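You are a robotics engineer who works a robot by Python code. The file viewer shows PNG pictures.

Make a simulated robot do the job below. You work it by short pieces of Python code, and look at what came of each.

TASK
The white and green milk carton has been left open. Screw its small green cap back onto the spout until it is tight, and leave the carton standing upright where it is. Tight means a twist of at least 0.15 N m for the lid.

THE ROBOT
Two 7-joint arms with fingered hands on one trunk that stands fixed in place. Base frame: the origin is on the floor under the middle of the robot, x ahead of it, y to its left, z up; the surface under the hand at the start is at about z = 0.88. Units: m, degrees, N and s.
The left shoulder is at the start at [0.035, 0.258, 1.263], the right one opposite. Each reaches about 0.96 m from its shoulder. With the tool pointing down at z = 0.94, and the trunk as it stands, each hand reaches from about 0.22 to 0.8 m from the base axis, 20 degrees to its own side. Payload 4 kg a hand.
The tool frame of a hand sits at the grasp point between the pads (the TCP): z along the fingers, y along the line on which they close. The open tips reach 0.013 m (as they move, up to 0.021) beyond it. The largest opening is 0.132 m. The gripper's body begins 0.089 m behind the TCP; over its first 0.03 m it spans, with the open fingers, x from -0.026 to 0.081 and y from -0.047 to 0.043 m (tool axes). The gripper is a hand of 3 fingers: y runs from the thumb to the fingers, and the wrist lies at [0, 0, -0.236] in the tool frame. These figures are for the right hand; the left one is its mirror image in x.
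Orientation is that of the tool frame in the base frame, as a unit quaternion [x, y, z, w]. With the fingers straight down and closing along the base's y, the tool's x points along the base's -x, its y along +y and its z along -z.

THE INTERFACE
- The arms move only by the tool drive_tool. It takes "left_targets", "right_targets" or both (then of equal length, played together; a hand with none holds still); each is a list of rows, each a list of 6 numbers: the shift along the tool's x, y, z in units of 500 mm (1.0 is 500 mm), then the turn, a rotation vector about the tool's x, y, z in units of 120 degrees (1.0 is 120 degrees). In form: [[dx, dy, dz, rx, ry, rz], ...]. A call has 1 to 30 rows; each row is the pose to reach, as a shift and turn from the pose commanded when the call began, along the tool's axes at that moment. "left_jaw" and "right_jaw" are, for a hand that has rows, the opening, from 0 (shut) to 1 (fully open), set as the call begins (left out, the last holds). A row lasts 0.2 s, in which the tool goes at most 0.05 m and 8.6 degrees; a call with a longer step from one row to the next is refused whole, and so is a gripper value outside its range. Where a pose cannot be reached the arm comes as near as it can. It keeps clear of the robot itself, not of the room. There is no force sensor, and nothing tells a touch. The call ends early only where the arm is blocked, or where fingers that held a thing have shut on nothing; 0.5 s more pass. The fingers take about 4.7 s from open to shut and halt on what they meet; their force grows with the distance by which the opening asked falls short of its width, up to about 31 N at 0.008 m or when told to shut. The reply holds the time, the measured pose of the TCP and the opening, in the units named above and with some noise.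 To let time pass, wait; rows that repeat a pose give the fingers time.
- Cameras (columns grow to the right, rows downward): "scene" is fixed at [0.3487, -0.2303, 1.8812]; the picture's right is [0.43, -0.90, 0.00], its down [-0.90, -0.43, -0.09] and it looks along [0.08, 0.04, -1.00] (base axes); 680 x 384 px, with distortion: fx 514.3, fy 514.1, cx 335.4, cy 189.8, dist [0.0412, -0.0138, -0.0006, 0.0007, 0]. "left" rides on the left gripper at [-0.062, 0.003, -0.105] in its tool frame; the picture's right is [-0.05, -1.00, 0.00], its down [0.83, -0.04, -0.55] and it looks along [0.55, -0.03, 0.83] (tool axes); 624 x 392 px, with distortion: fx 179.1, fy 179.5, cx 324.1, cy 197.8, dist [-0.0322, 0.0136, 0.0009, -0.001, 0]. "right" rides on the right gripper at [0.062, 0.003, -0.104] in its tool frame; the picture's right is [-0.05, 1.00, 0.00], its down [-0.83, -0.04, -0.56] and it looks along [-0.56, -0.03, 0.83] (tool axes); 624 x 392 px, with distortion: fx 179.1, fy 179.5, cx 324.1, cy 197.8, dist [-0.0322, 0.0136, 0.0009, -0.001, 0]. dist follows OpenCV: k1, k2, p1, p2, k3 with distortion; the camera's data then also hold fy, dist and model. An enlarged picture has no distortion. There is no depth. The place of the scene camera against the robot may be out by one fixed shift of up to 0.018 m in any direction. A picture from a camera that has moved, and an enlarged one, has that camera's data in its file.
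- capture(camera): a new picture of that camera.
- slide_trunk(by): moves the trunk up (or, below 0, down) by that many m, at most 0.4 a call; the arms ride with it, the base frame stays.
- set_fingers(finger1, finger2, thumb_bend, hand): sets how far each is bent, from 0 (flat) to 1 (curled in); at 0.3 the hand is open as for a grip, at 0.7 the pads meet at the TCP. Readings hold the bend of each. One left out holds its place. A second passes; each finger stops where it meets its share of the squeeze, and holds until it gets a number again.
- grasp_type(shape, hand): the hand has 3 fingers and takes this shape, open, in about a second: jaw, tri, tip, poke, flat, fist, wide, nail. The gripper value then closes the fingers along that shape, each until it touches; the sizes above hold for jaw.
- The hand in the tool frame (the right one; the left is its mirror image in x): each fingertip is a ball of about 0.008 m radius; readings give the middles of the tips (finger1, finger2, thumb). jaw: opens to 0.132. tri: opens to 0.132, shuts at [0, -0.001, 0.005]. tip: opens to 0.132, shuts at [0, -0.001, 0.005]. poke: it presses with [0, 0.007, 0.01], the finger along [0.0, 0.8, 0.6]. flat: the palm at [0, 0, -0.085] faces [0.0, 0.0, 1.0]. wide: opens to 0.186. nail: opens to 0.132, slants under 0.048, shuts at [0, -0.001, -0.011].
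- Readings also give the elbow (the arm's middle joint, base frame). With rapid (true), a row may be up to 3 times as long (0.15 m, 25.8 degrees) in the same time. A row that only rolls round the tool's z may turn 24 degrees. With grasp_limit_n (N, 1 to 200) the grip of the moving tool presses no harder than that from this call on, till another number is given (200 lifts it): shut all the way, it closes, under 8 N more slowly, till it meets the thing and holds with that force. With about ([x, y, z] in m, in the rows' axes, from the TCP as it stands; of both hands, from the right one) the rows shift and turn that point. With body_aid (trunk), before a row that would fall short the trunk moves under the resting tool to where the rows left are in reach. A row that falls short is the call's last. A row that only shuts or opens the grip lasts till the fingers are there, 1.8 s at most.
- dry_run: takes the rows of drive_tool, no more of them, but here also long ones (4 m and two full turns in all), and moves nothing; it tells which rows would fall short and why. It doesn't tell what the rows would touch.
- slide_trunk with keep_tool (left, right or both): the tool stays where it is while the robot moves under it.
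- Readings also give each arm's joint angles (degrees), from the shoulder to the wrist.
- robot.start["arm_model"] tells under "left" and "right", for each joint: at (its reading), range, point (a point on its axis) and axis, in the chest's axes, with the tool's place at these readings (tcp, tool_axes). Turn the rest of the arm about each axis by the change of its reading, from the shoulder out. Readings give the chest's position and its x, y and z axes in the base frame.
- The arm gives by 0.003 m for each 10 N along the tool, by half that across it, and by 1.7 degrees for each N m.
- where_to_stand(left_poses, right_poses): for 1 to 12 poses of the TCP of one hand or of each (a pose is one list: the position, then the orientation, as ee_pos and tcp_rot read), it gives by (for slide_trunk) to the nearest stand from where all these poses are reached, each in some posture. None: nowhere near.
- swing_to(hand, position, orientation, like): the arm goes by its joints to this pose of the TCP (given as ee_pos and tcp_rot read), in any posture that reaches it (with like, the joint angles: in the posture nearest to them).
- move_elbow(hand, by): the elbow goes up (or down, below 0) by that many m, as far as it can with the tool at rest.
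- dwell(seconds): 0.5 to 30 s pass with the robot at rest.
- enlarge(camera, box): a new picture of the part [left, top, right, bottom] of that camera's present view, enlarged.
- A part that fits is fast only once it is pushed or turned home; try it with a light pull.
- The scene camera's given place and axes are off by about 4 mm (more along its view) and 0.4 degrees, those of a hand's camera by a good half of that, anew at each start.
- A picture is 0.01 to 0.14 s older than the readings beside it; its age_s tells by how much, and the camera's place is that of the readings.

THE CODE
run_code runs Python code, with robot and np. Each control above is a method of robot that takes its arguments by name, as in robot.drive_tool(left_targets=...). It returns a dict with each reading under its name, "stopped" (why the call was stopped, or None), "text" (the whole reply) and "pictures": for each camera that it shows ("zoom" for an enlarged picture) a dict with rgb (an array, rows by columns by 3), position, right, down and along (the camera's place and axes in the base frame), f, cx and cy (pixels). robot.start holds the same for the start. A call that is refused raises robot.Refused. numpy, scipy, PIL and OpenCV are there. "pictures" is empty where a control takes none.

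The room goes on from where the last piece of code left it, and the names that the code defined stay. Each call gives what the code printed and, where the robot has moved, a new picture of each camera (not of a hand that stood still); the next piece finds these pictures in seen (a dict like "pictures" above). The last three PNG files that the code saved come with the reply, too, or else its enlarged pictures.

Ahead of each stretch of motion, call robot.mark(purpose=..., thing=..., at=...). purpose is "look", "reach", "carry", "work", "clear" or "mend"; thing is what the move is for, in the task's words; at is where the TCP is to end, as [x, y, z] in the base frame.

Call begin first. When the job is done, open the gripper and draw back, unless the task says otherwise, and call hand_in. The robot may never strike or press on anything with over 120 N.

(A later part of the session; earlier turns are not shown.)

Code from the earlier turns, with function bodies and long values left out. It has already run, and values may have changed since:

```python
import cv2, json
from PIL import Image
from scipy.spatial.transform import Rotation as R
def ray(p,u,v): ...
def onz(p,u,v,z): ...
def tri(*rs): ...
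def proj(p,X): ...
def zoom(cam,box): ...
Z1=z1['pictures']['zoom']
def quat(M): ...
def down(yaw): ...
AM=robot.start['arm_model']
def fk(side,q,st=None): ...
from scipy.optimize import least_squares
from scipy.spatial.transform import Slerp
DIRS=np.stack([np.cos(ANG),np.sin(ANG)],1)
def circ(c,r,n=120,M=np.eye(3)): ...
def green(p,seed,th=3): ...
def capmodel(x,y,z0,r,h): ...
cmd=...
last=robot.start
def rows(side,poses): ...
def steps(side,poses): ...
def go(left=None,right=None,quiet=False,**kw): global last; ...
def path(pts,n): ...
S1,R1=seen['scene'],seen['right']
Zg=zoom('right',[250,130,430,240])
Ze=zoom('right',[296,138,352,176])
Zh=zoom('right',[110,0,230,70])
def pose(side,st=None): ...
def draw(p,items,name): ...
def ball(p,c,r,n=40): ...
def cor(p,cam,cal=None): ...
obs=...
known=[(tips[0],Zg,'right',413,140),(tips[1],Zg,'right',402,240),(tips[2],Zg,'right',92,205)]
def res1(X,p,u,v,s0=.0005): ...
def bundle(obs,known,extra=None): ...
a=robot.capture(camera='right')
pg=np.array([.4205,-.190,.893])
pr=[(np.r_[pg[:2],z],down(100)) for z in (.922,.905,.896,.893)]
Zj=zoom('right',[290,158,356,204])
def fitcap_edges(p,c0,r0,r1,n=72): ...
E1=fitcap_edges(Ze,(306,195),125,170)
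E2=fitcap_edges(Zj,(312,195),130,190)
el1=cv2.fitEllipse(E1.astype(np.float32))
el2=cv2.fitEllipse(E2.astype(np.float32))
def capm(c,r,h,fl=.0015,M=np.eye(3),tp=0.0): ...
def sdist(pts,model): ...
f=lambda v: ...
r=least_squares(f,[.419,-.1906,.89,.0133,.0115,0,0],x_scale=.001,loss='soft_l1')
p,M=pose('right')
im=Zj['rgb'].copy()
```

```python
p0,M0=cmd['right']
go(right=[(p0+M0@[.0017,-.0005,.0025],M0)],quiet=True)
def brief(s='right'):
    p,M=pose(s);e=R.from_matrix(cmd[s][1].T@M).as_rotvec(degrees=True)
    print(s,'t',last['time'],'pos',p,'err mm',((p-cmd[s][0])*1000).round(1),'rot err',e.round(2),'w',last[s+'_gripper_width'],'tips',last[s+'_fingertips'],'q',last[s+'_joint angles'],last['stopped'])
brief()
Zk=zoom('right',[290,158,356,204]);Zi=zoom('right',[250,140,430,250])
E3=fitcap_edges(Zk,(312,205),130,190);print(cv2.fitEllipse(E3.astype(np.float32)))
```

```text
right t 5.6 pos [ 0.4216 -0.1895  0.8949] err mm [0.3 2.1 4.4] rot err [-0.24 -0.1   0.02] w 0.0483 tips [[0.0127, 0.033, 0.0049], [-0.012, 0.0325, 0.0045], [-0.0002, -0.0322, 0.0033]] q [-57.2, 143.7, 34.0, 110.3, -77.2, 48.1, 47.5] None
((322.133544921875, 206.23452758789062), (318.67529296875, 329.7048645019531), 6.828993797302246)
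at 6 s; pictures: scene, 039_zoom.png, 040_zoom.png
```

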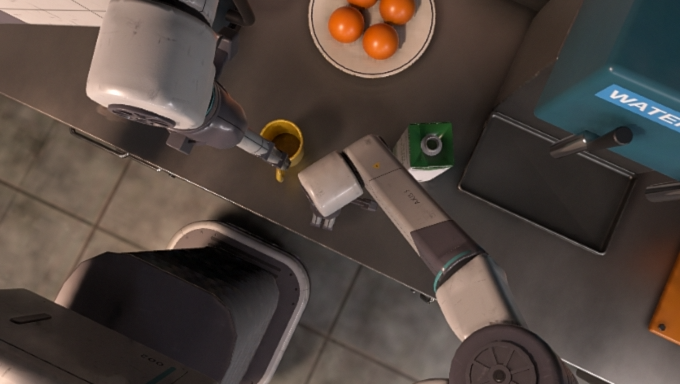

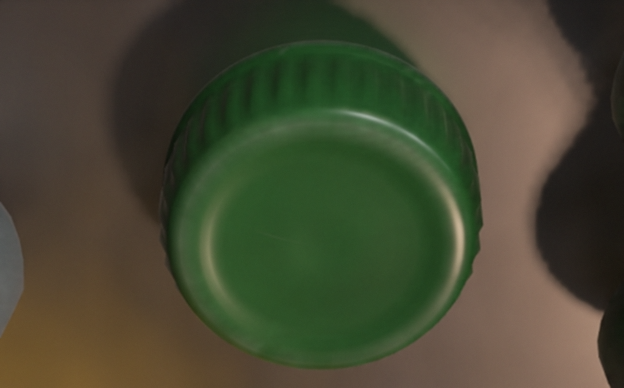

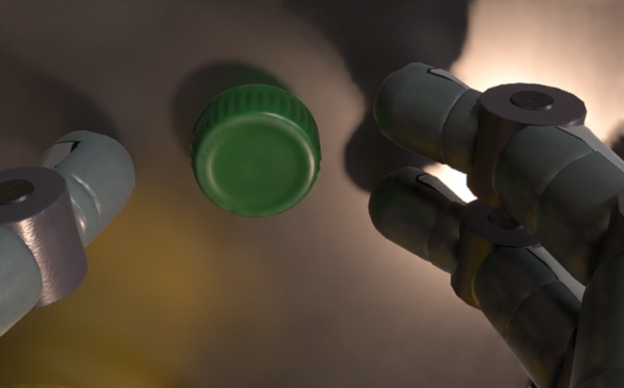

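```python
p0,M0=cmd['right']
pg=p0+M0@[.0008,0,0];pg[2]=.8942
go(right=[(pg,M0)]*6,right_jaw=0.0,grasp_limit_n=14,quiet=True)
brief();print(last['right_bend'])
Zk=zoom('right',[290,158,356,204]);Zi=zoom('right',[250,140,430,250])
```

```text
right t 8.0 pos [ 0.4212 -0.1897  0.8969] err mm [-0.2  2.7  2.7] rot err [-0.16 -0.01  0.02] w 0.0209 tips [[0.0128, 0.016, 0.0055], [-0.0116, 0.0192, 0.005], [-0.0004, -0.0181, 0.0033]] q [-56.6, 143.4, 33.7, 110.9, -77.5, 48.0, 47.7] None
[0.65, 0.64, 0.64]
at 8 s; pictures: scene, right, 043_zoom.png, 044_zoom.png
```

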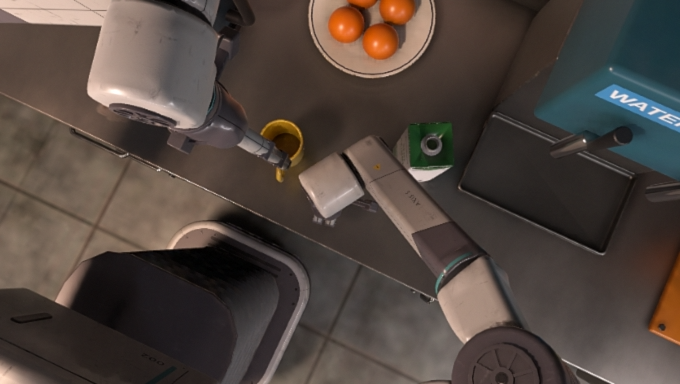

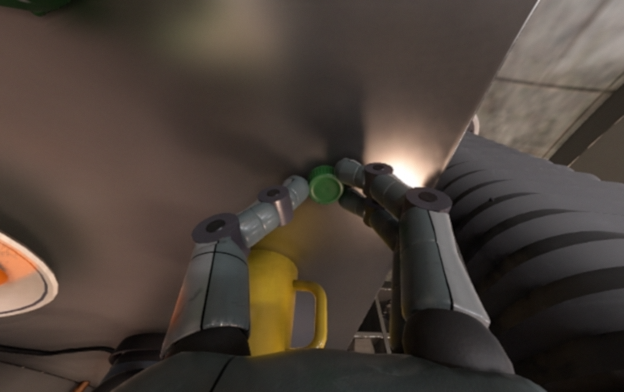

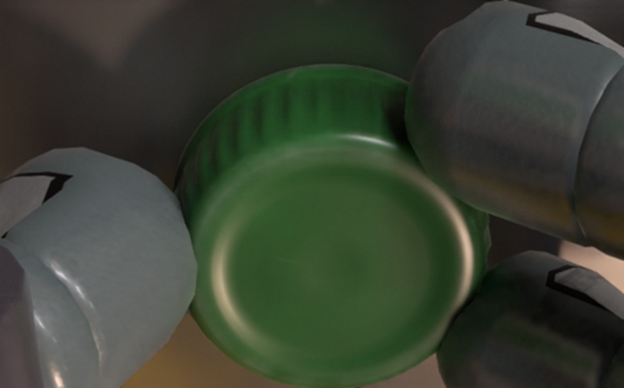

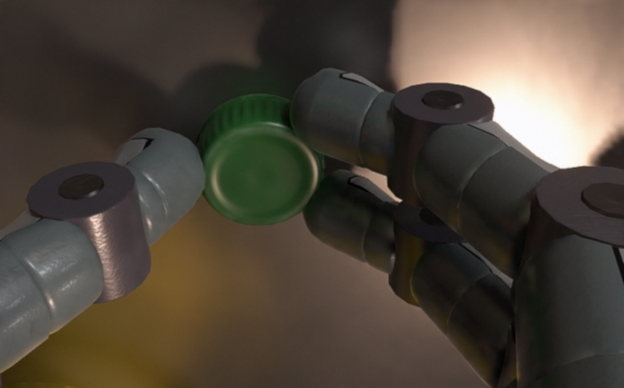

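```python
Zl=zoom('right',[288,161,362,208])
im=np.clip((Zl['rgb']/255.)**.7*300,0,255).astype(np.uint8)
Image.fromarray(im).resize((1248,776),Image.BICUBIC).save('a.png')
Zm=zoom('left',[355,85,415,125])
Image.fromarray(np.clip((Zm['rgb']/255.)**.7*300,0,255).astype(np.uint8)).save('b.png')
print({k:v for k,v in Zl.items() if k!='rgb'})
```

```text
{'position': array([ 0.4285, -0.2527,  1.0016]), 'right': array([-0.9923, -0.1239, -0.0002]), 'down': array([-0.1031,  0.8247,  0.5562]), 'along': array([-0.0688,  0.5519, -0.8311]), 'f': 1478.7, 'cx': 304.0, 'cy': 304.0, 'age_s': 0.047}
at 8 s; pictures: a.png, b.png
```

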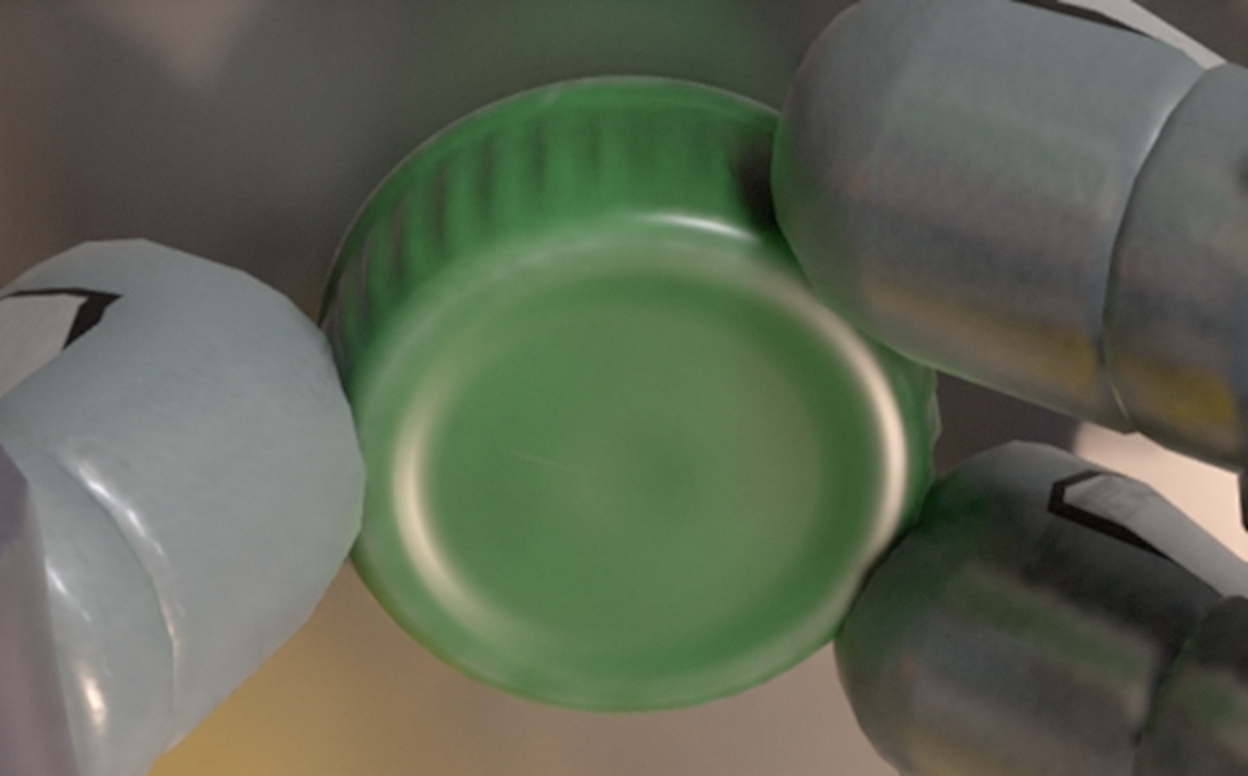

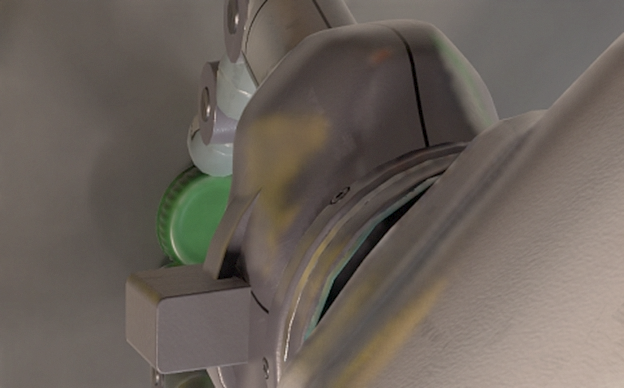

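```python
def edge_refine(p,pts,c0,w=6):
    im=cv2.GaussianBlur(p['rgb'].astype(np.float32),(0,0),1.0);out=[]
    for q in pts:
        d=np.array(q,float)-c0;d/=np.linalg.norm(d);rr=np.arange(-w,w,.25)
        u=q[0]+rr*d[0];v=q[1]+rr*d[1]
        s=cv2.remap(im,u[None].astype(np.float32),v[None].astype(np.float32),cv2.INTER_CUBIC)[0]
        i=np.argmax(np.linalg.norm(np.gradient(s,axis=0),axis=1));out.append((u[i],v[i]))
    return np.array(out)
Ej=np.array([(310,38),(260,47),(210,76),(175,118),(156,165),(150,215),(153,255),(175,305),(215,343),(260,362),(312,368),(365,359),(410,337),(445,298),(468,250),(473,215),(468,170),(452,122),(420,80),(370,48)],float)
Ej=edge_refine(Zj,Ej,np.array([312,204]),3)
qj=cor(Zj,'right')
f=lambda v:sdist(Ej,proj(qj,capm([v[0],v[1],.8925],v[2],v[3],v[4],tp=v[5])))
r=least_squares(f,[.42,-.192,.0133,.0115,.0015,0.0003],x_scale=.001);print(r.x,np.std(r.fun));shape=r.x[2:]
print('top centre px',proj(qj,[r.x[0],r.x[1],.8925]))
El=np.array([(322,315),(340,250),(400,167),(480,108),(550,85),(620,75),(700,84),(775,112),(938,380),(940,430),(932,480),(830,640),(760,684),(690,706),(620,712),(540,700),(460,669),(400,624),(355,565)])/2
ql=cor(Zl,'right');p,M=pose('right')
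def f(v):
    T=R.from_rotvec(M@[v[3],v[4],0]).as_matrix();c=p+M@v[:3]
    return np.r_[sdist(El,proj(ql,capm(c,shape[0],shape[1],shape[2],T,shape[3]))),.5*(proj(ql,c)[0,0]-320)]
r=least_squares(f,[0,0,.003,0,0],x_scale=[.001]*3+[.05]*2);print(r.x[:3],np.degrees(r.x[3:]),np.std(r.fun),proj(ql,p+M@r.x[:3]))
```

```text
[ 0.4207 -0.1934  0.0132  0.0104  0.0019  0.0002] 0.9135267800516296
top centre px [[311.146  244.4699]]
[0.0019 0.0034 0.0015] [ 5.293  -2.9951] 0.45805149234243936 [[319.3629 233.7721]]
at 8 s; pictures: none, as the robot has not moved
```

```python
def side(t,az=-63.0):
    a=np.radians(az);t=np.radians(t)
    z=np.array([np.cos(a)*np.cos(t),np.sin(a)*np.cos(t),-np.sin(t)]);y=np.array([-np.sin(a),np.cos(a),0])
    return np.stack([np.cross(y,z),y,z],1)
def axes(side_,q):
    m=AM[side_];T=np.eye(3);out=[]
    for i in range(7):
        a=np.array(m['axis'][i]);a=a/np.linalg.norm(a);out.append(T@a)
        T=T@R.from_rotvec(a*np.radians(q[i]-m['at'][i])).as_matrix()
    return np.array(out)@np.array(last['chest axes'])
def ik(s,p,M,q0,ez=None,w=1e-4):
    rg=np.array(AM[s]['range'])
    def f(q):
        a,B,pts=fk(s,q,last);r=[a-p,.3*R.from_matrix(M.T@B).as_rotvec(),w*(q-q0)]
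        if ez is not None: r.append([pts[3][2]-ez])
        return np.concatenate(r)
    r=least_squares(f,np.clip(q0,rg[:,0]+.1,rg[:,1]-.1),bounds=(rg[:,0],rg[:,1]));return r.x,np.linalg.norm(r.fun[:6])
q1=cor(Z1,'scene')
K={n:onz(q1,u,v,1.099) for n,(u,v) in dict(A=(272,82),B=(452,78),C=(464,260),D=(281,266)).items()};print(K)
cc=np.mean(list(K.values()),0);dd=K['C']-K['D']+K['B']-K['A'];ee=K['A']-K['D']+K['B']-K['C'];print(cc,np.degrees(np.arctan2(dd[1],dd[0])),np.degrees(np.arctan2(ee[1],ee[0]))-90)
ML=side(7);pL=np.r_[cc[:2],1.045]-.003*ML[:,2]
n=20
PL=path([cmd['left'][0],[.455,-.13,1.14],pL-.075*ML[:,2]],n)
sl=Slerp([0,1],R.from_matrix([cmd['left'][1],ML]))
pl=[(p,sl((i+1)/n).as_matrix()) for i,p in enumerate(PL)]+[(pL-d*ML[:,2],ML) for d in (.05,.025,0)]
q=np.array(last['left_joint angles'])
for p,M in pl:
    q,e=ik('left',p,M,q);pts=fk('left',q,last)[2];print(q.round(0),round(e,4),'elbow',pts[3].round(2),'wrist',pts[5].round(2),'link',(pts[5]+.1*axes('left',q)[5]).round(2))
print(robot.dry_run(left_targets=rows('left',pl))['text'])
Zn=zoom('left',[130,0,270,70]);Zo=zoom('right',[500,140,624,260]);Zp=zoom('scene',[190,0,290,60])
```

```text
{'A': array([ 0.561 , -0.2593,  1.099 ]), 'B': array([ 0.5902, -0.3175,  1.099 ]), 'C': array([ 0.5315, -0.3486,  1.099 ]), 'D': array([ 0.5014, -0.2902,  1.099 ])}
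[ 0.546  -0.3039  1.099 ] -63.044833501878166 -62.37349973424687
[108.   9. -71.  83. -82. 110. -15.] 0.0 elbow [0.36 0.28 1.35] wrist [ 0.4  -0.06  1.5 ] link [ 0.5  -0.04  1.51]
[107.  11. -71.  87. -85. 106. -17.] 0.0 elbow [0.36 0.29 1.35] wrist [ 0.39 -0.05  1.48] link [ 0.49 -0.03  1.49]
[105.  12. -71.  91. -88. 102. -18.] 0.0 elbow [0.37 0.3  1.34] wrist [ 0.38 -0.05  1.47] link [ 0.48 -0.03  1.48]
[104.  14. -71.  94. -91.  98. -19.] 0.0 elbow [0.37 0.31 1.33] wrist [ 0.37 -0.04  1.45] link [ 0.47 -0.03  1.47]
[102.  15. -72.  98. -95.  94. -20.] 0.0 elbow [0.37 0.32 1.32] wrist [ 0.36 -0.04  1.43] link [ 0.46 -0.02  1.45]
[101.  17. -73. 101. -99.  90. -21.] 0.0 elbow [0.37 0.33 1.31] wrist [ 0.35 -0.03  1.41] link [ 0.45 -0.02  1.44]
[  99.   18.  -73.  104. -103.   85.  -23.] 0.0 elbow [0.37 0.34 1.3 ] wrist [ 0.35 -0.03  1.39] link [ 0.44 -0.01  1.42]
[  98.   20.  -74.  107. -107.   81.  -24.] 0.0 elbow [0.36 0.35 1.29] wrist [ 0.34 -0.02  1.36] link [ 0.43 -0.01  1.4 ]
[  96.   21.  -76.  109. -111.   76.  -24.] 0.0 elbow [0.36 0.35 1.28] wrist [ 0.34 -0.02  1.34] link [ 0.43 -0.    1.39]
[  94.   22.  -77.  111. -116.   72.  -25.] 0.0 elbow [0.36 0.36 1.27] wrist [ 0.34 -0.01  1.32] link [ 0.42 -0.    1.37]
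[  92.   23.  -78.  113. -121.   67.  -26.] 0.0 elbow [0.36 0.36 1.26] wrist [ 0.34 -0.01  1.3 ] link [0.42 0.   1.35]
[  91.   23.  -80.  113. -126.   62.  -27.] 0.0 elbow [0.36 0.37 1.25] wrist [ 0.34 -0.01  1.27] link [0.42 0.   1.33]
[  89.   24.  -81.  114. -131.   57.  -28.] 0.0 elbow [0.36 0.37 1.24] wrist [ 0.34 -0.01  1.25] link [0.42 0.   1.31]
[  87.   24.  -82.  114. -136.   52.  -28.] 0.0 elbow [0.36 0.37 1.22] wrist [ 0.35 -0.01  1.22] link [0.42 0.   1.29]
[  84.   24.  -83.  113. -142.   47.  -29.] 0.0 elbow [0.35 0.37 1.21] wrist [ 0.35 -0.01  1.2 ] link [0.42 0.   1.27]
[  82.   24.  -84.  112. -148.   42.  -29.] 0.0 elbow [0.35 0.37 1.2 ] wrist [ 0.36 -0.01  1.18] link [0.43 0.   1.25]
[  79.   23.  -84.  110. -153.   36.  -30.] 0.0 elbow [0.35 0.36 1.18] wrist [ 0.37 -0.01  1.15] link [ 0.43 -0.    1.23]
[  77.   22.  -84.  107. -159.   31.  -30.] 0.0 elbow [0.35 0.36 1.17] wrist [ 0.38 -0.02  1.13] link [ 0.44 -0.    1.21]
[  73.   21.  -83.  104. -164.   25.  -32.] 0.0001 elbow [0.34 0.35 1.15] wrist [ 0.39 -0.02  1.11] link [ 0.45 -0.01  1.19]
[  66.   19.  -79.   99. -164.   18.  -42.] 0.0001 elbow [0.33 0.34 1.11] wrist [ 0.4  -0.03  1.08] link [ 0.47 -0.    1.16]
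[  67.   15.  -80.   94. -164.   17.  -42.] 0.0 elbow [0.34 0.32 1.11] wrist [ 0.42 -0.05  1.08] link [ 0.48 -0.03  1.15]
[  68.   11.  -80.   89. -164.   16.  -42.] 0.0 elbow [0.34 0.3  1.12] wrist [ 0.43 -0.07  1.08] link [ 0.49 -0.05  1.15]
[  69.    7.  -81.   83. -164.   14.  -41.] 0.0 elbow [0.35 0.27 1.12] wrist [ 0.44 -0.09  1.07] link [ 0.5  -0.07  1.15]
left hand would fall short: row 9, 10, 11, 12, 13, 14, 15, 16, 17, 18, 19, 20, 21, 22, 23 (row 9: the arm would meet the other arm; short by 0.016 m and 5.0 degrees; the last pose is in reach with the trunk moved by 0.05 m; with body_aid the robot looks for a place from which the rows are in reach)
left fingertips at the last pose, as now bent (base frame): [[0.613, -0.272, 1.059], [0.612, -0.269, 1.035], [0.479, -0.337, 1.047]]
at 8 s; pictures: scene, 049_zoom.png, 050_zoom.png, 051_zoom.png
```

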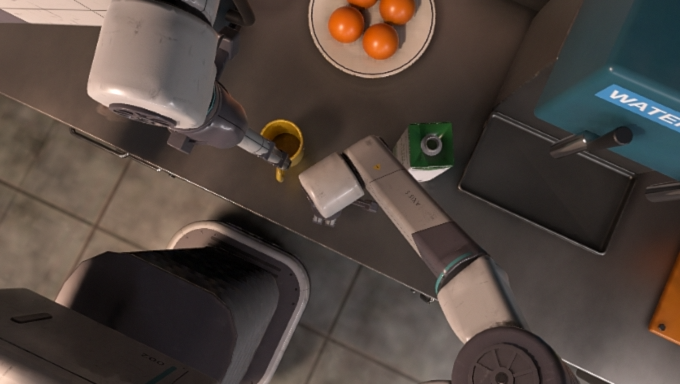

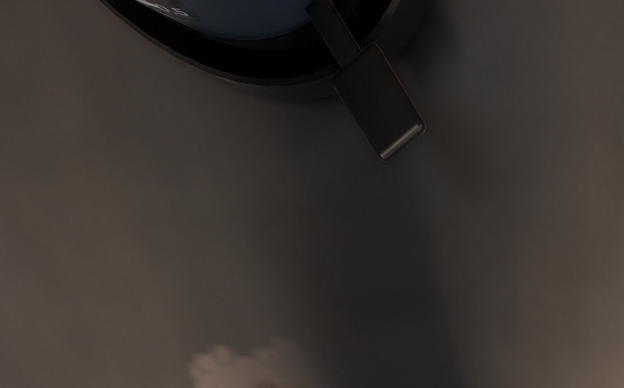

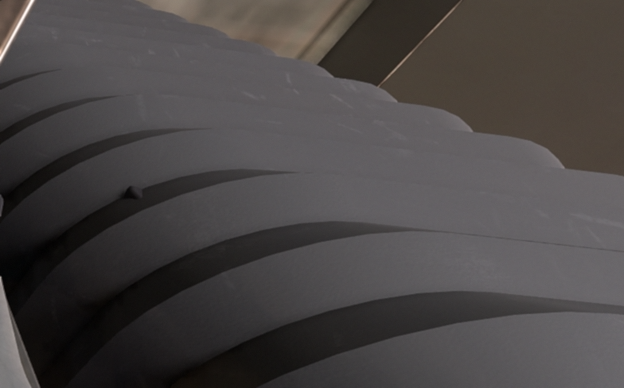

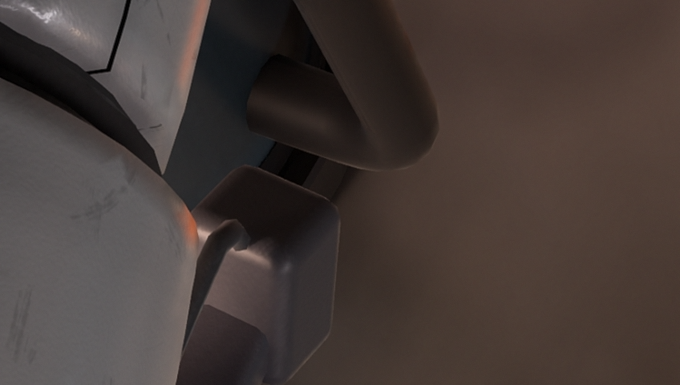

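```python
robot.mark(purpose='carry',thing='small green cap',at=[.546,-.304,1.122])
p0,M0=cmd['right']
go(right=[(p0+[0,0,z],M0) for z in (.008,.018,.032)],quiet=True)
brief()
Zl2=zoom('right',[288,161,362,208])
```

```text
right t 9.1 pos [ 0.4205 -0.1914  0.9265] err mm [-0.9  1.   0.3] rot err [0.   0.   0.02] w 0.0198 tips [[0.0128, 0.016, 0.0055], [-0.0116, 0.0192, 0.005], [0.0002, -0.0177, 0.0045]] q [-52.5, 141.8, 34.3, 112.8, -75.1, 51.0, 46.4] None
at 9 s; pictures: scene, right, 054_zoom.png
```

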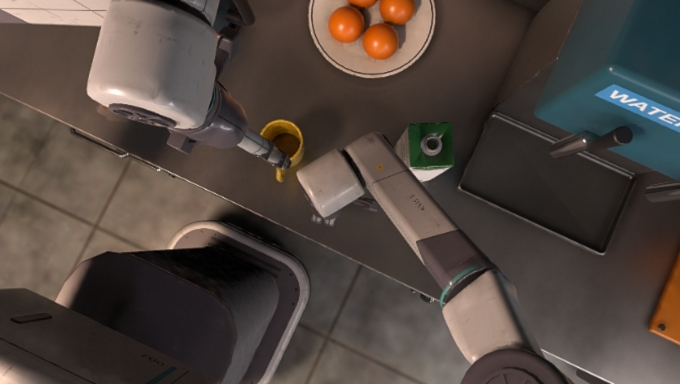

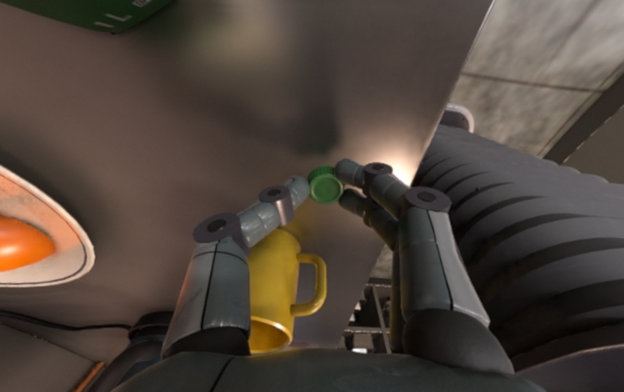

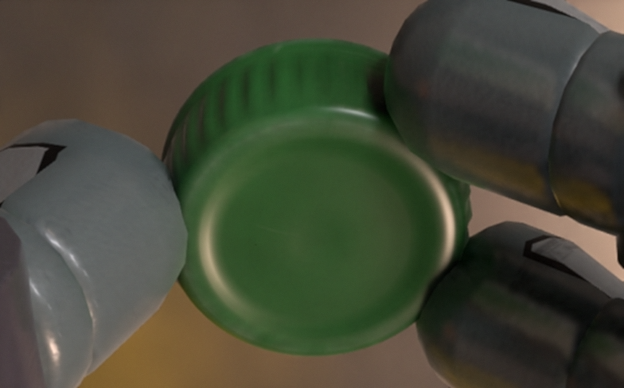

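```python
ML=side(8.5,-62.7);pL=np.r_[cc[:2],1.042]-.006*ML[:,2]
n=25
PR=path([cmd['right'][0],[.415,-.225,1.04],[.44,-.27,1.128],[.495,-.295,1.15],[.546,-.304,1.14]],n)
YAW=270
pr=[(p,down(100+(YAW-100)*(i+1)/n)) for i,p in enumerate(PR)]
m=18
PL=path([cmd['left'][0],[.45,-.12,1.15],pL-.075*ML[:,2]+[0,0,.012]],m)
sl=Slerp([0,1],R.from_matrix([cmd['left'][1],ML]))
pl=[cmd['left']]*(n-m)+[(p,sl((i+1)/m).as_matrix()) for i,p in enumerate(PL)]
print(steps('right',pr),steps('left',pl))
ex=[(pL-d*ML[:,2],ML) for d in (.05,.025,0)]
def spheres(s,p,M,q,open_):
    sg=1 if s=='right' else -1;y=.075 if open_ else .02;k=.07 if open_ else .05
    S=[([0,y,0],.02),([0,-y,0],.012),([0,k,-.04],.022),([0,-k,-.04],.015),([0,0,-.12],.05),([sg*.062,0,-.105],.028),([0,0,-.18],.05),([0,0,-.236],.06)]
    out=[(p+M@np.array(a),r) for a,r in S];pts=fk(s,q,last)[2];a=-sg*axes(s,q)[5]
    for t in (0,.25,.5): out.append((pts[5]+.06*a+t*(pts[4]-pts[5]),.05))
    return out
qL=np.array(last['left_joint angles']);qR=np.array(last['right_joint angles'])
for a,b in zip(pl+ex,pr+[pr[-1]]*3):
    qL,e=ik('left',*a,qL);qR,e2=ik('right',*b,qR)
    SL=spheres('left',*a,qL,True);SR=spheres('right',*b,qR,False)
    dm=min(np.linalg.norm(x-y)-r-s for x,r in SL for y,s in SR)
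    def dc(x,r):
        v=side(0,-62.7).T@(x-np.r_[cc[:2],.995]);return np.linalg.norm(np.maximum(abs(v)-[.116,.034,.034],0))-r
    print(qR.round(0),qL[4:].round(0),'arms',round(dm,3),'carton R',round(min(dc(*s) for s in SR),3),'L',round(min(dc(*s) for s in SL),3))
print(robot.dry_run(left_targets=rows('left',pl+ex),right_targets=rows('right',pr+[pr[-1]]*3))['text'])
```

```text
(np.float64(0.014195705253396312), np.float64(6.800000000000036)) (np.float64(0.01726537026621741), np.float64(5.523602073368187))
[-52. 140.  35. 113. -75.  53.  38.] [-79. 114. -14.] arms 0.048 carton R 0.043 L 0.232
[-50. 138.  35. 114. -74.  55.  31.] [-79. 114. -14.] arms 0.038 carton R 0.038 L 0.232
[-49. 137.  36. 114. -74.  57.  23.] [-79. 114. -14.] arms 0.03 carton R 0.033 L 0.232
[-48. 135.  37. 115. -74.  59.  16.] [-79. 114. -14.] arms 0.023 carton R 0.029 L 0.232
[-46. 133.  37. 116. -73.  61.   8.] [-79. 114. -14.] arms 0.017 carton R 0.026 L 0.232
[-45. 132.  38. 116. -73.  63.   1.] [-79. 114. -14.] arms 0.013 carton R 0.024 L 0.232
[-44. 130.  39. 116. -72.  65.  -7.] [-79. 114. -14.] arms 0.012 carton R 0.024 L 0.232
[-43. 129.  40. 116. -72.  67. -15.] [-82. 109. -16.] arms 0.007 carton R 0.028 L 0.22
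[-41. 127.  41. 116. -72.  69. -22.] [-85. 105. -17.] arms 0.011 carton R 0.035 L 0.208
[-40. 126.  41. 116. -71.  72. -30.] [-89. 101. -19.] arms 0.017 carton R 0.043 L 0.197
[-39. 124.  42. 116. -71.  74. -38.] [-93.  96. -20.] arms 0.022 carton R 0.053 L 0.186
[-38. 123.  43. 115. -70.  76. -46.] [-96.  92. -21.] arms 0.021 carton R 0.059 L 0.175
[-38. 122.  44. 115. -70.  78. -54.] [-101.   87.  -22.] arms 0.023 carton R 0.054 L 0.165
[-37. 121.  45. 114. -69.  80. -62.] [-105.   82.  -24.] arms 0.028 carton R 0.05 L 0.154
[-37. 121.  46. 112. -69.  82. -70.] [-110.   78.  -25.] arms 0.015 carton R 0.043 L 0.144
[-37. 121.  47. 110. -68.  83. -78.] [-115.   73.  -26.] arms 0.013 carton R 0.035 L 0.134
[-37. 121.  48. 108. -68.  84. -87.] [-120.   67.  -27.] arms 0.02 carton R 0.028 L 0.124
[-38. 121.  48. 106. -68.  85. -95.] [-125.   62.  -28.] arms 0.032 carton R 0.022 L 0.114
[ -39.  122.   49.  103.  -68.   86. -103.] [-131.   57.  -29.] arms 0.045 carton R 0.019 L 0.105
[ -40.  123.   50.  100.  -67.   87. -112.] [-136.   51.  -30.] arms 0.057 carton R 0.018 L 0.095
[ -41.  124.   51.   98.  -67.   87. -120.] [-142.   46.  -31.] arms 0.064 carton R 0.019 L 0.086
[ -43.  125.   51.   95.  -67.   87. -129.] [-148.   40.  -31.] arms 0.072 carton R 0.018 L 0.077
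[ -45.  126.   52.   92.  -67.   86. -137.] [-154.   34.  -32.] arms 0.079 carton R 0.016 L 0.068
[ -46.  127.   53.   89.  -67.   86. -145.] [-160.   27.  -33.] arms 0.086 carton R 0.013 L 0.057
[ -48.  129.   53.   87.  -67.   86. -153.] [-164.   21.  -36.] arms 0.089 carton R 0.009 L 0.042
[ -48.  129.   53.   87.  -67.   86. -153.] [-164.   19.  -39.] arms 0.085 carton R 0.009 L 0.026
[ -48.  129.   53.   87.  -67.   86. -153.] [-164.   17.  -39.] arms 0.077 carton R 0.009 L 0.021
[ -48.  129.   53.   87.  -67.   86. -153.] [-164.   16.  -39.] arms 0.055 carton R 0.009 L 0.016
every row is in reach
left fingertips at the last pose, as now bent (base frame): [[0.611, -0.269, 1.056], [0.61, -0.266, 1.033], [0.478, -0.335, 1.045]]
right fingertips at the last pose, as now bent (base frame): [[0.561, -0.29, 1.137], [0.564, -0.314, 1.137], [0.528, -0.302, 1.138]]
at 9 s; pictures: scene
```

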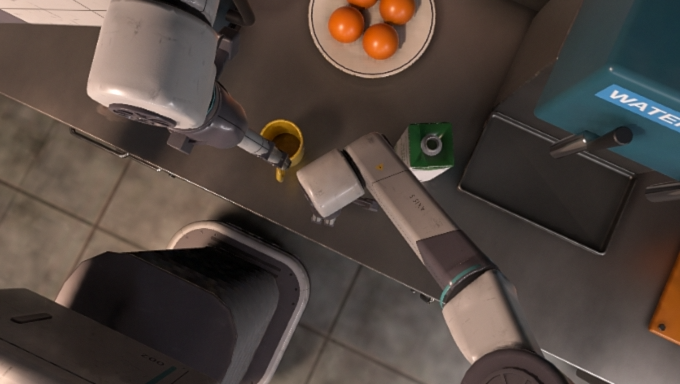

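```python
n=24
PR=path([cmd['right'][0],[.397,-.25,1.03],[.43,-.295,1.125],[.495,-.306,1.152],[.546,-.304,1.14]],n)
YAW=274
pr=[(p,down(100+(YAW-100)*(i+1)/n)) for i,p in enumerate(PR)]
m=16
PL=path([cmd['left'][0],[.445,-.10,1.155],pL-.075*ML[:,2]+[0,0,.012]],m)
pl=[cmd['left']]*(n-m)+[(p,sl((i+1)/m).as_matrix()) for i,p in enumerate(PL)]
qL=np.array(last['left_joint angles']);qR=np.array(last['right_joint angles']);D=[]
for a,b in zip(pl,pr):
    qL,e=ik('left',*a,qL);qR,e2=ik('right',*b,qR)
    SL=spheres('left',*a,qL,True);SR=spheres('right',*b,qR,False)
    D.append([min(np.linalg.norm(x-y)-r-s for x,r in SL for y,s in SR),min(dc(*s) for s in SR)])
D=np.array(D);print(D.T.round(3),steps('right',pr),steps('left',pl))
d=robot.dry_run(left_targets=rows('left',pl),right_targets=rows('right',pr))['text'];print(d)
if 'every row' in d and D[:,0].min()>.022 and D[:15,1].min()>.02:
    go(left=pl,right=pr)
```

```text
[[0.05  0.043 0.039 0.035 0.034 0.035 0.037 0.041 0.045 0.053 0.062 0.065
  0.067 0.064 0.058 0.057 0.061 0.068 0.075 0.08  0.082 0.085 0.089 0.088]
 [0.041 0.039 0.035 0.031 0.028 0.026 0.024 0.025 0.03  0.038 0.048 0.058
  0.067 0.059 0.05  0.042 0.034 0.028 0.023 0.021 0.021 0.018 0.014 0.009]] (np.float64(0.015443896281339829), np.float64(7.250000000000018)) (np.float64(0.020537831920850378), np.float64(6.214052332539213))
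every row is in reach
left fingertips at the last pose, as now bent (base frame): [[0.577, -0.203, 1.079], [0.576, -0.2, 1.056], [0.444, -0.269, 1.068]]
right fingertips at the last pose, as now bent (base frame): [[0.56, -0.289, 1.137], [0.564, -0.312, 1.137], [0.528, -0.303, 1.138]]
time: 15.0
left_ee_pos: [0.5098, -0.2304, 1.0687]
left_tcp_rot: [0.395, 0.648, -0.34, 0.556]
left_gripper_width: 0.132
left_shape: jaw
left_bend: [0.3, 0.3, 0.3]
left_fingertips: [[-0.0117, 0.0739, 0.0054], [0.0122, 0.0745, 0.0045], [0.0004, -0.0753, 0.0037]]
left_joint angles: [70.6, 20.9, -80.9, 102.5, -162.0, 20.9, -39.1]
left_elbow: [0.3381, 0.352, 1.1341]
right_ee_pos: [0.5451, -0.301, 1.1416]
right_tcp_rot: [0.681, 0.732, 0.003, 0.001]
right_gripper_width: 0.0198
right_shape: jaw
right_bend: [0.65, 0.64, 0.64]
right_fingertips: [[0.0128, 0.016, 0.0055], [-0.0116, 0.0192, 0.005], [0.0002, -0.0177, 0.0045]]
right_joint angles: [-45.9, 129.1, 51.4, 88.1, -66.1, 85.0, -156.2]
right_elbow: [0.2243, -0.5056, 1.3981]
left joints allow a turn about the tool's z of: [130.0, -180.0]
right joints allow a turn about the tool's z of: [340.0, -10.0]
trunk travel left (down, up): [-0.292, 0.169]
chest position: [-0.0005, -0.0014, 1.2652]
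chest axes: [[0.9969, 0.0001, -0.0789], [0.0, 1.0, 0.0013], [0.0789, -0.0013, 0.9969]]
at 15 s; pictures: scene, right, left
```

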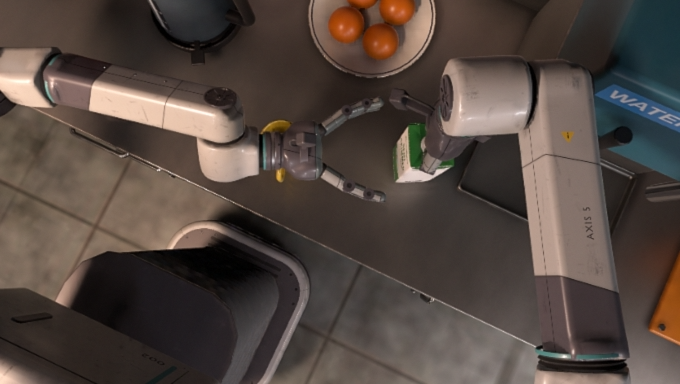

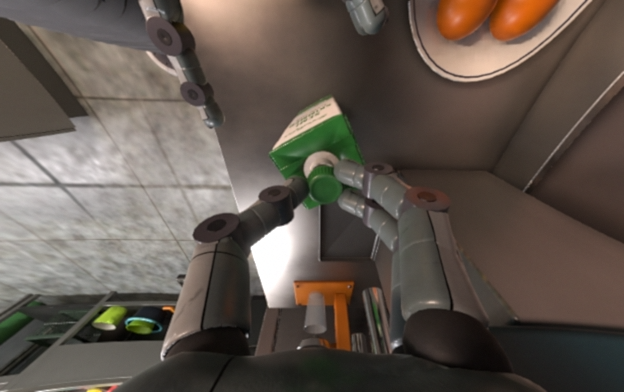

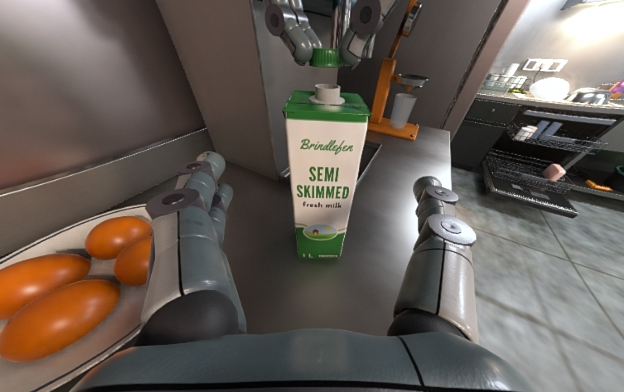

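```python
S2,R2,L2=seen['scene'],seen['right'],seen['left'];st2=last
def save(p,name,g=.8,s=2):
    im=np.clip((p['rgb']/255.)**g*270,0,255).astype(np.uint8)
    Image.fromarray(im).resize((im.shape[1]*s,im.shape[0]*s),Image.BICUBIC).save(name)
Y1=zoom('left',[275,35,380,130]);Y2=zoom('right',[262,105,382,215]);Y3=zoom('left',[300,42,354,110])
save(Y1,'a.png');save(Y2,'b.png');save(Y3,'c.png')
brief('left');brief('right')
```

```text
left t 15.0 pos [ 0.5098 -0.2304  1.0687] err mm [0.5 2.3 2.7] rot err [ 0.11  0.19 -0.06] w 0.132 tips [[-0.0117, 0.0739, 0.0054], [0.0122, 0.0745, 0.0045], [0.0004, -0.0753, 0.0037]] q [70.6, 20.9, -80.9, 102.5, -162.0, 20.9, -39.1] None
right t 15.0 pos [ 0.5451 -0.301   1.1416] err mm [-0.9  3.   1.6] rot err [-0.33  0.15 -0.13] w 0.0198 tips [[0.0128, 0.016, 0.0055], [-0.0116, 0.0192, 0.005], [0.0002, -0.0177, 0.0045]] q [-45.9, 129.1, 51.4, 88.1, -66.1, 85.0, -156.2] None
at 15 s; pictures: a.png, b.png, c.png
```

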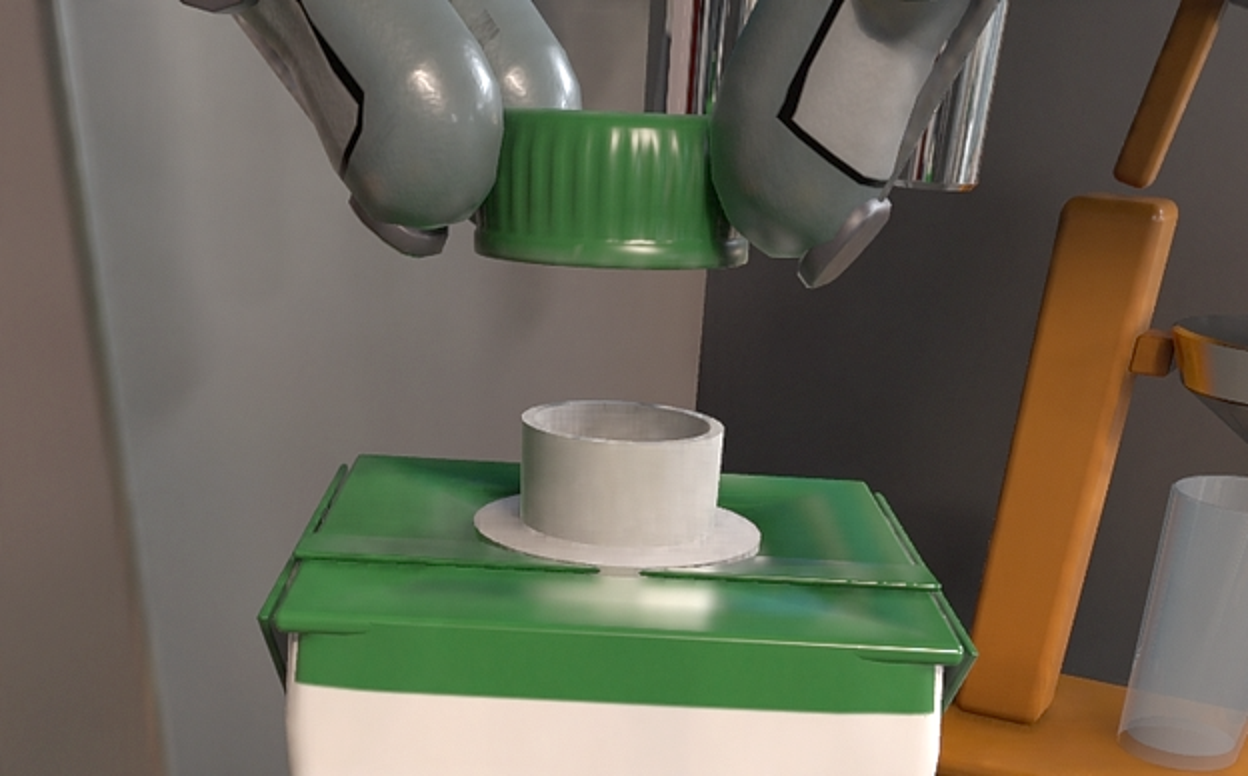

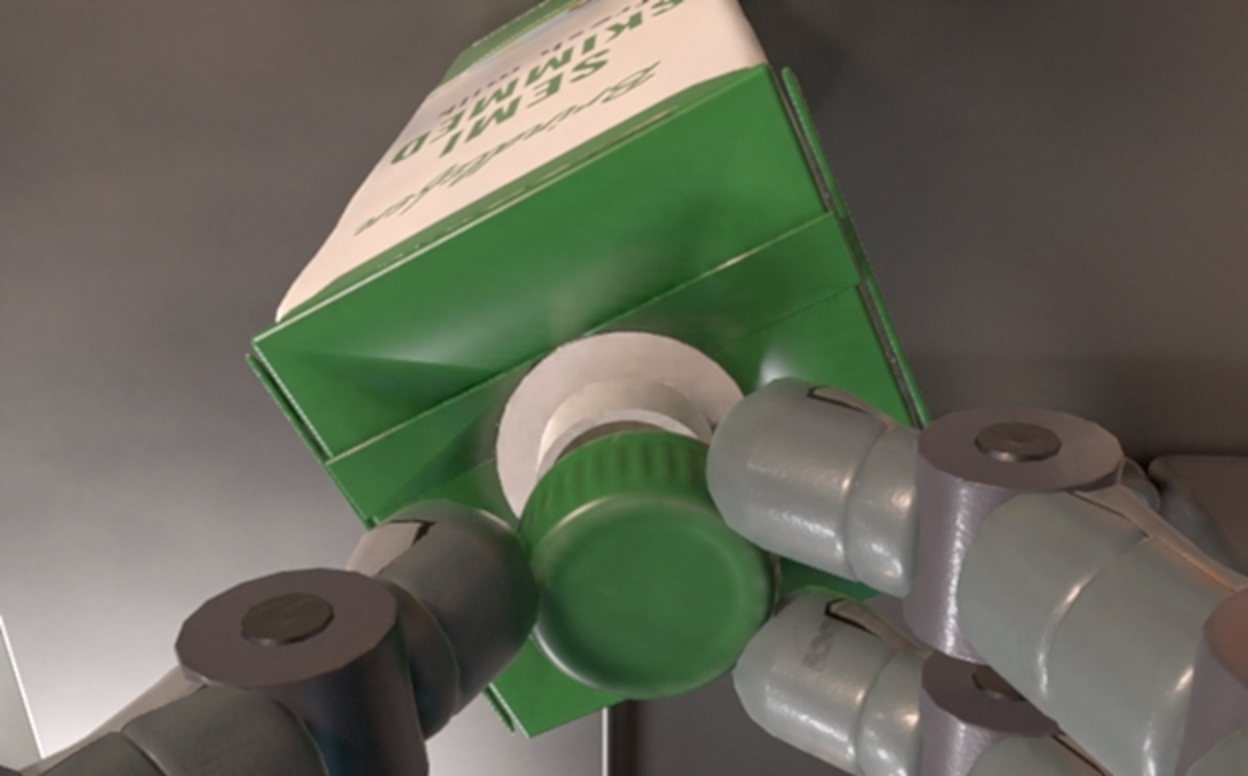

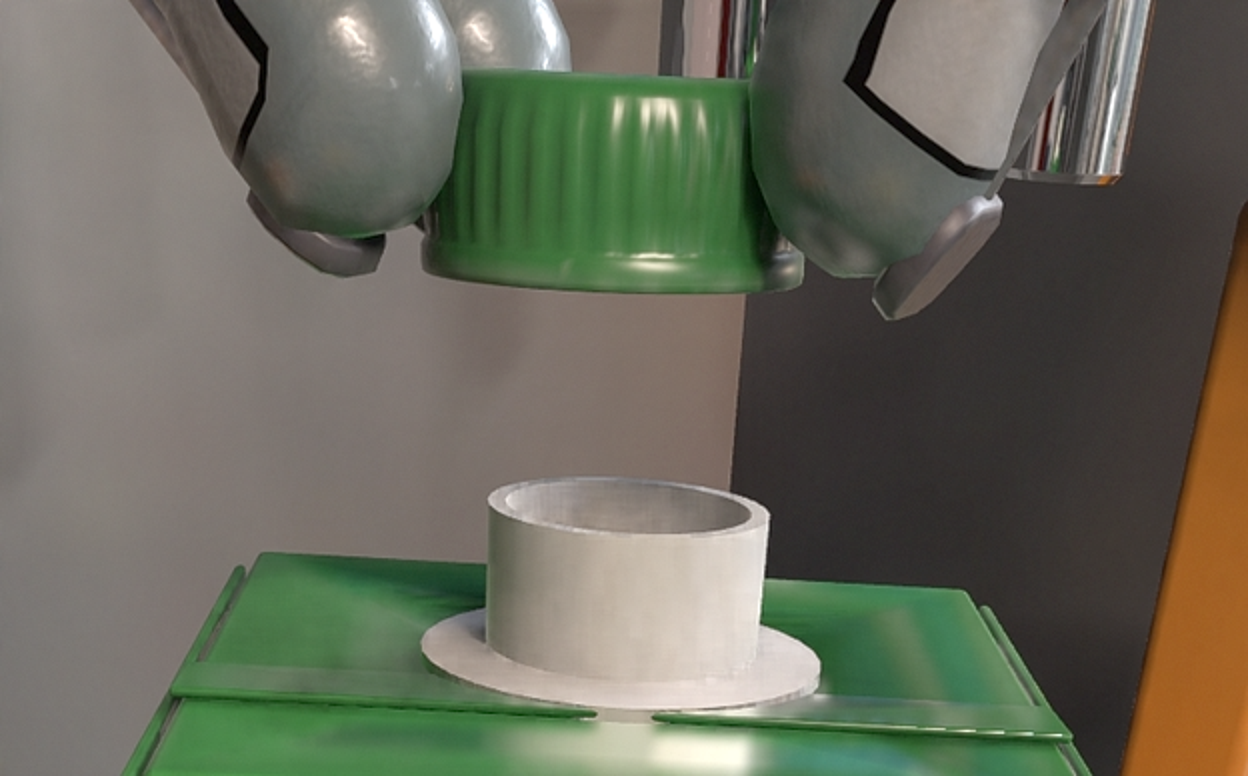

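```python
h=lambda *a:tuple(x/2 for x in a)
obs2=obs+[('At',Z1,'scene',272,82),('Bt',Z1,'scene',452,78),
('At',Y1,'left',*h(277,622)),('Dt',Y1,'left',*h(962,654)),('Bt',Y1,'left',*h(358,456)),('Ct',Y1,'left',*h(865,483)),('sp',Y1,'left',*h(622.5,421.5)),('fl',Y1,'left',*h(617,529)),
('Dt',Y2,'right',*h(254,342)),('At',Y2,'right',*h(768,66)),('Ct',Y2,'right',*h(527,736)),('cap2',Y1,'left',*h(612,114)),('cap2',Y2,'right',*h(650,594))]
(cal,X),(scal,sX),r=bundle(obs2,known);print(cal,r.cost);CAL=cal
for k in X: print(k,X[k],sX[k])
cc=np.mean([X[k] for k in('At','Bt','Ct','Dt')],0);print('centre',cc)
p,M=pose('left');print('carton in left tool',M.T@(np.r_[cc[:2],1.042]-p))
ltips=[p+M@np.array(t) for t in ([-.012,.074,.005],[.012,.074,.005],[0,-.075,.004])]
Y4=zoom('left',[170,130,480,260]);q=cor(Y4,'left');draw(q,[(ball(q,t,.008),(255,0,0)) for t in ltips],'a.png')
p,M=pose('right');print('cap in right tool',M.T@(X['cap2']-p))
Ey3=np.array([(470,70),(520,70),(600,73),(680,76),(745,79),(422,255),(430,272),(470,281),(540,289),(620,293),(700,294),(770,292),(800,286),(803,265)])/2
Ey2=np.array([(521,520),(535,487),(565,456),(600,437),(645,430),(700,440),(779,575),(773,610),(725,672),(690,692),(650,699),(600,690),(560,665),(535,632)])/2
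q3=cor(Y3,'left');q2=cor(Y2,'right')
def capm2(c,T,r=.0135,hh=.012):
    z=T[:,2];c=np.array(c)
    return np.vstack([circ(c-hh*z,r-.0003,M=T),circ(c-(hh-.0005)*z,r,M=T),circ(c-(hh-.0018)*z,r,M=T),circ(c-.002*z,r-.0005,M=T),circ(c-.0006*z,r-.0012,M=T),circ(c,r-.0025,M=T)])
def f(v):
    T=R.from_rotvec([v[3],v[4],0]).as_matrix();m=capm2(v[:3],T,v[5],v[6])
    return np.r_[sdist(Ey3,proj(q3,m)),sdist(Ey2,proj(q2,m+[v[7],0,0]))]
ANG=np.linspace(0,2*np.pi,720,endpoint=False);DIRS=np.stack([np.cos(ANG),np.sin(ANG)],1)
r=least_squares(f,np.r_[X['cap2'],0,0,.0135,.012,0],x_scale=[.001]*3+[.05]*2+[.001]*3);print(r.x,np.degrees(r.x[3:5]),r.fun.round(1))
```

```text
{'scene': array([ 0.0014, -0.0073,  0.0018, -0.0017,  0.0012, -0.004 ]), 'left': array([-0.0001,  0.0022, -0.0006, -0.0003,  0.0006,  0.0012]), 'right': array([ 0.0019, -0.0026,  0.0001, -0.0041, -0.0039, -0.0006])} 11.937201831316553
Ab [ 0.5584 -0.259   0.882 ] [0.0017 0.0013 0.0033]
At [ 0.5601 -0.2575  1.1001] [0.0005 0.0006 0.0011]
Bt [ 0.5901 -0.315   1.101 ] [0.001  0.0013 0.001 ]
Cb [ 0.5334 -0.3457  0.8799] [0.0021 0.0016 0.0053]
Ct [ 0.532  -0.3461  1.1012] [0.0004 0.0009 0.0009]
Db [ 0.5022 -0.2888  0.8825] [0.0011 0.0011 0.0028]
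Dt [ 0.5016 -0.2884  1.1007] [0.0004 0.0007 0.0009]
cap [ 0.4192 -0.1899  0.8891] [0.0005 0.0006 0.0017]
cap2 [ 0.5483 -0.3002  1.1374] [0.0005 0.0008 0.0009]
fl [ 0.5459 -0.3006  1.102 ] [0.0005 0.001  0.001 ]
sp [ 0.5464 -0.3026  1.1123] [0.0005 0.0009 0.0009]
centre [ 0.5459 -0.3017  1.1007]
carton in left tool [ 0.0143 -0.0004  0.0831]
cap in right tool [0.0006 0.0033 0.0042]
[ 0.5482 -0.3008  1.1375  0.0166  0.0332  0.0136  0.011   0.0002] [0.9502 1.9026] [-0.6  0.1 -0.   0.2  0.2  0.3 -0.3 -0.3  0.1 -0.1 -0.2  0.2  1.  -0.7
  0.   0.3  0.3  0.6 -0.1 -0.4 -0.  -0.7 -0.6  0.9  1.1  0.5 -0.4 -1.7]
at 15 s; pictures: a.png
```

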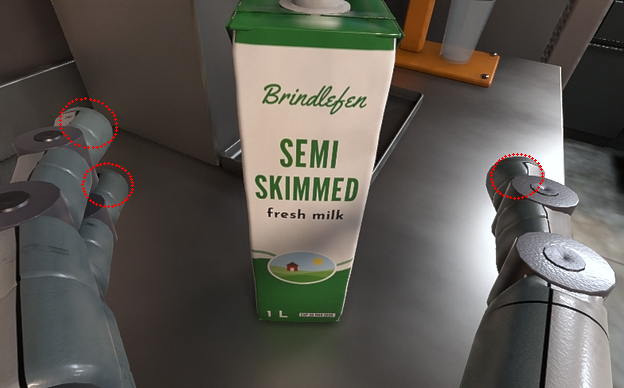

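```python
p0,M0=cmd['left'];tgt=p0+M0@[.0135,0,.077]
robot.mark(purpose='reach',thing='white and green milk carton',at=[round(float(x),3) for x in tgt])
pl=[(p0+(tgt-p0)*s,M0) for s in (.2,.45,.7,.9,1)]
d=robot.dry_run(left_targets=rows('left',pl))['text'];print(d)
if 'every row' in d:
    go(left=pl,left_jaw=.66,quiet=True);brief('left')
    if not last['stopped']:
        go(left=[cmd['left']],left_jaw=0.0,grasp_limit_n=14,quiet=True);brief('left');brief('right')
```

```text
every row is in reach
left fingertips at the last pose, as now bent (base frame): [[0.612, -0.269, 1.055], [0.61, -0.266, 1.031], [0.478, -0.335, 1.043]]
left t 17.1 pos [ 0.5424 -0.2958  1.0424] err mm [-0.9  2.8  1.2] rot err [ 0.04  0.24 -0.  ] w 0.0849 tips [[-0.0117, 0.0504, 0.0058], [0.0115, 0.0511, 0.0051], [0.0, -0.053, 0.004]] q [64.8, 8.2, -76.7, 83.8, -152.0, 15.3, -57.8] None
left t 19.0 pos [ 0.5445 -0.2973  1.0421] err mm [1.2 1.3 0.9] rot err [-0.1   0.24 -0.01] w 0.0618 tips [[-0.0125, 0.0376, 0.0046], [0.0125, 0.0386, 0.005], [0.0002, -0.0406, 0.004]] q [64.9, 8.2, -76.7, 83.7, -152.0, 15.2, -57.8] None
right t 19.0 pos [ 0.545  -0.3011  1.1418] err mm [-1.   2.9  1.8] rot err [-0.33  0.15 -0.13] w 0.0198 tips [[0.0128, 0.016, 0.0055], [-0.0123, 0.0181, 0.0051], [0.0002, -0.0177, 0.0045]] q [-45.8, 129.1, 51.4, 88.2, -66.1, 85.1, -156.1] None
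at 19 s; pictures: scene, left
```

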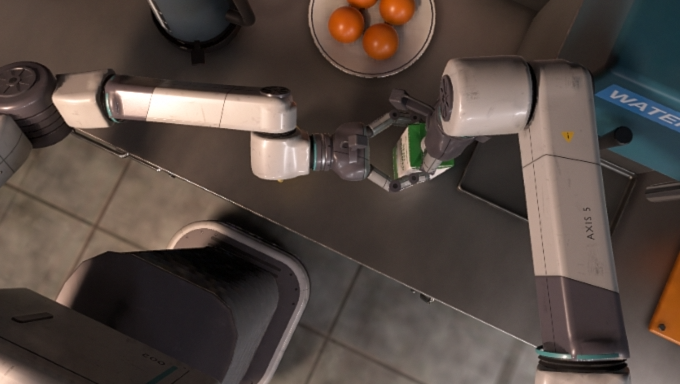

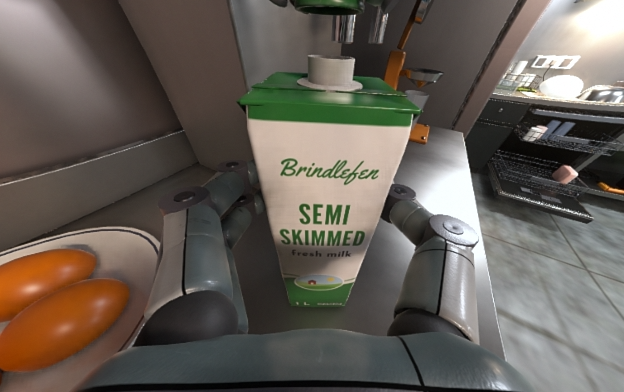

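```python
S3=seen['scene'];st3=last
W1=zoom('left',[225,0,435,130]);W2=zoom('right',[262,105,382,215]);W3=zoom('left',[280,0,380,98])
save(W1,'a.png');save(W2,'b.png');save(W3,'c.png')
```

```text
at 19 s; pictures: a.png, b.png, c.png
```

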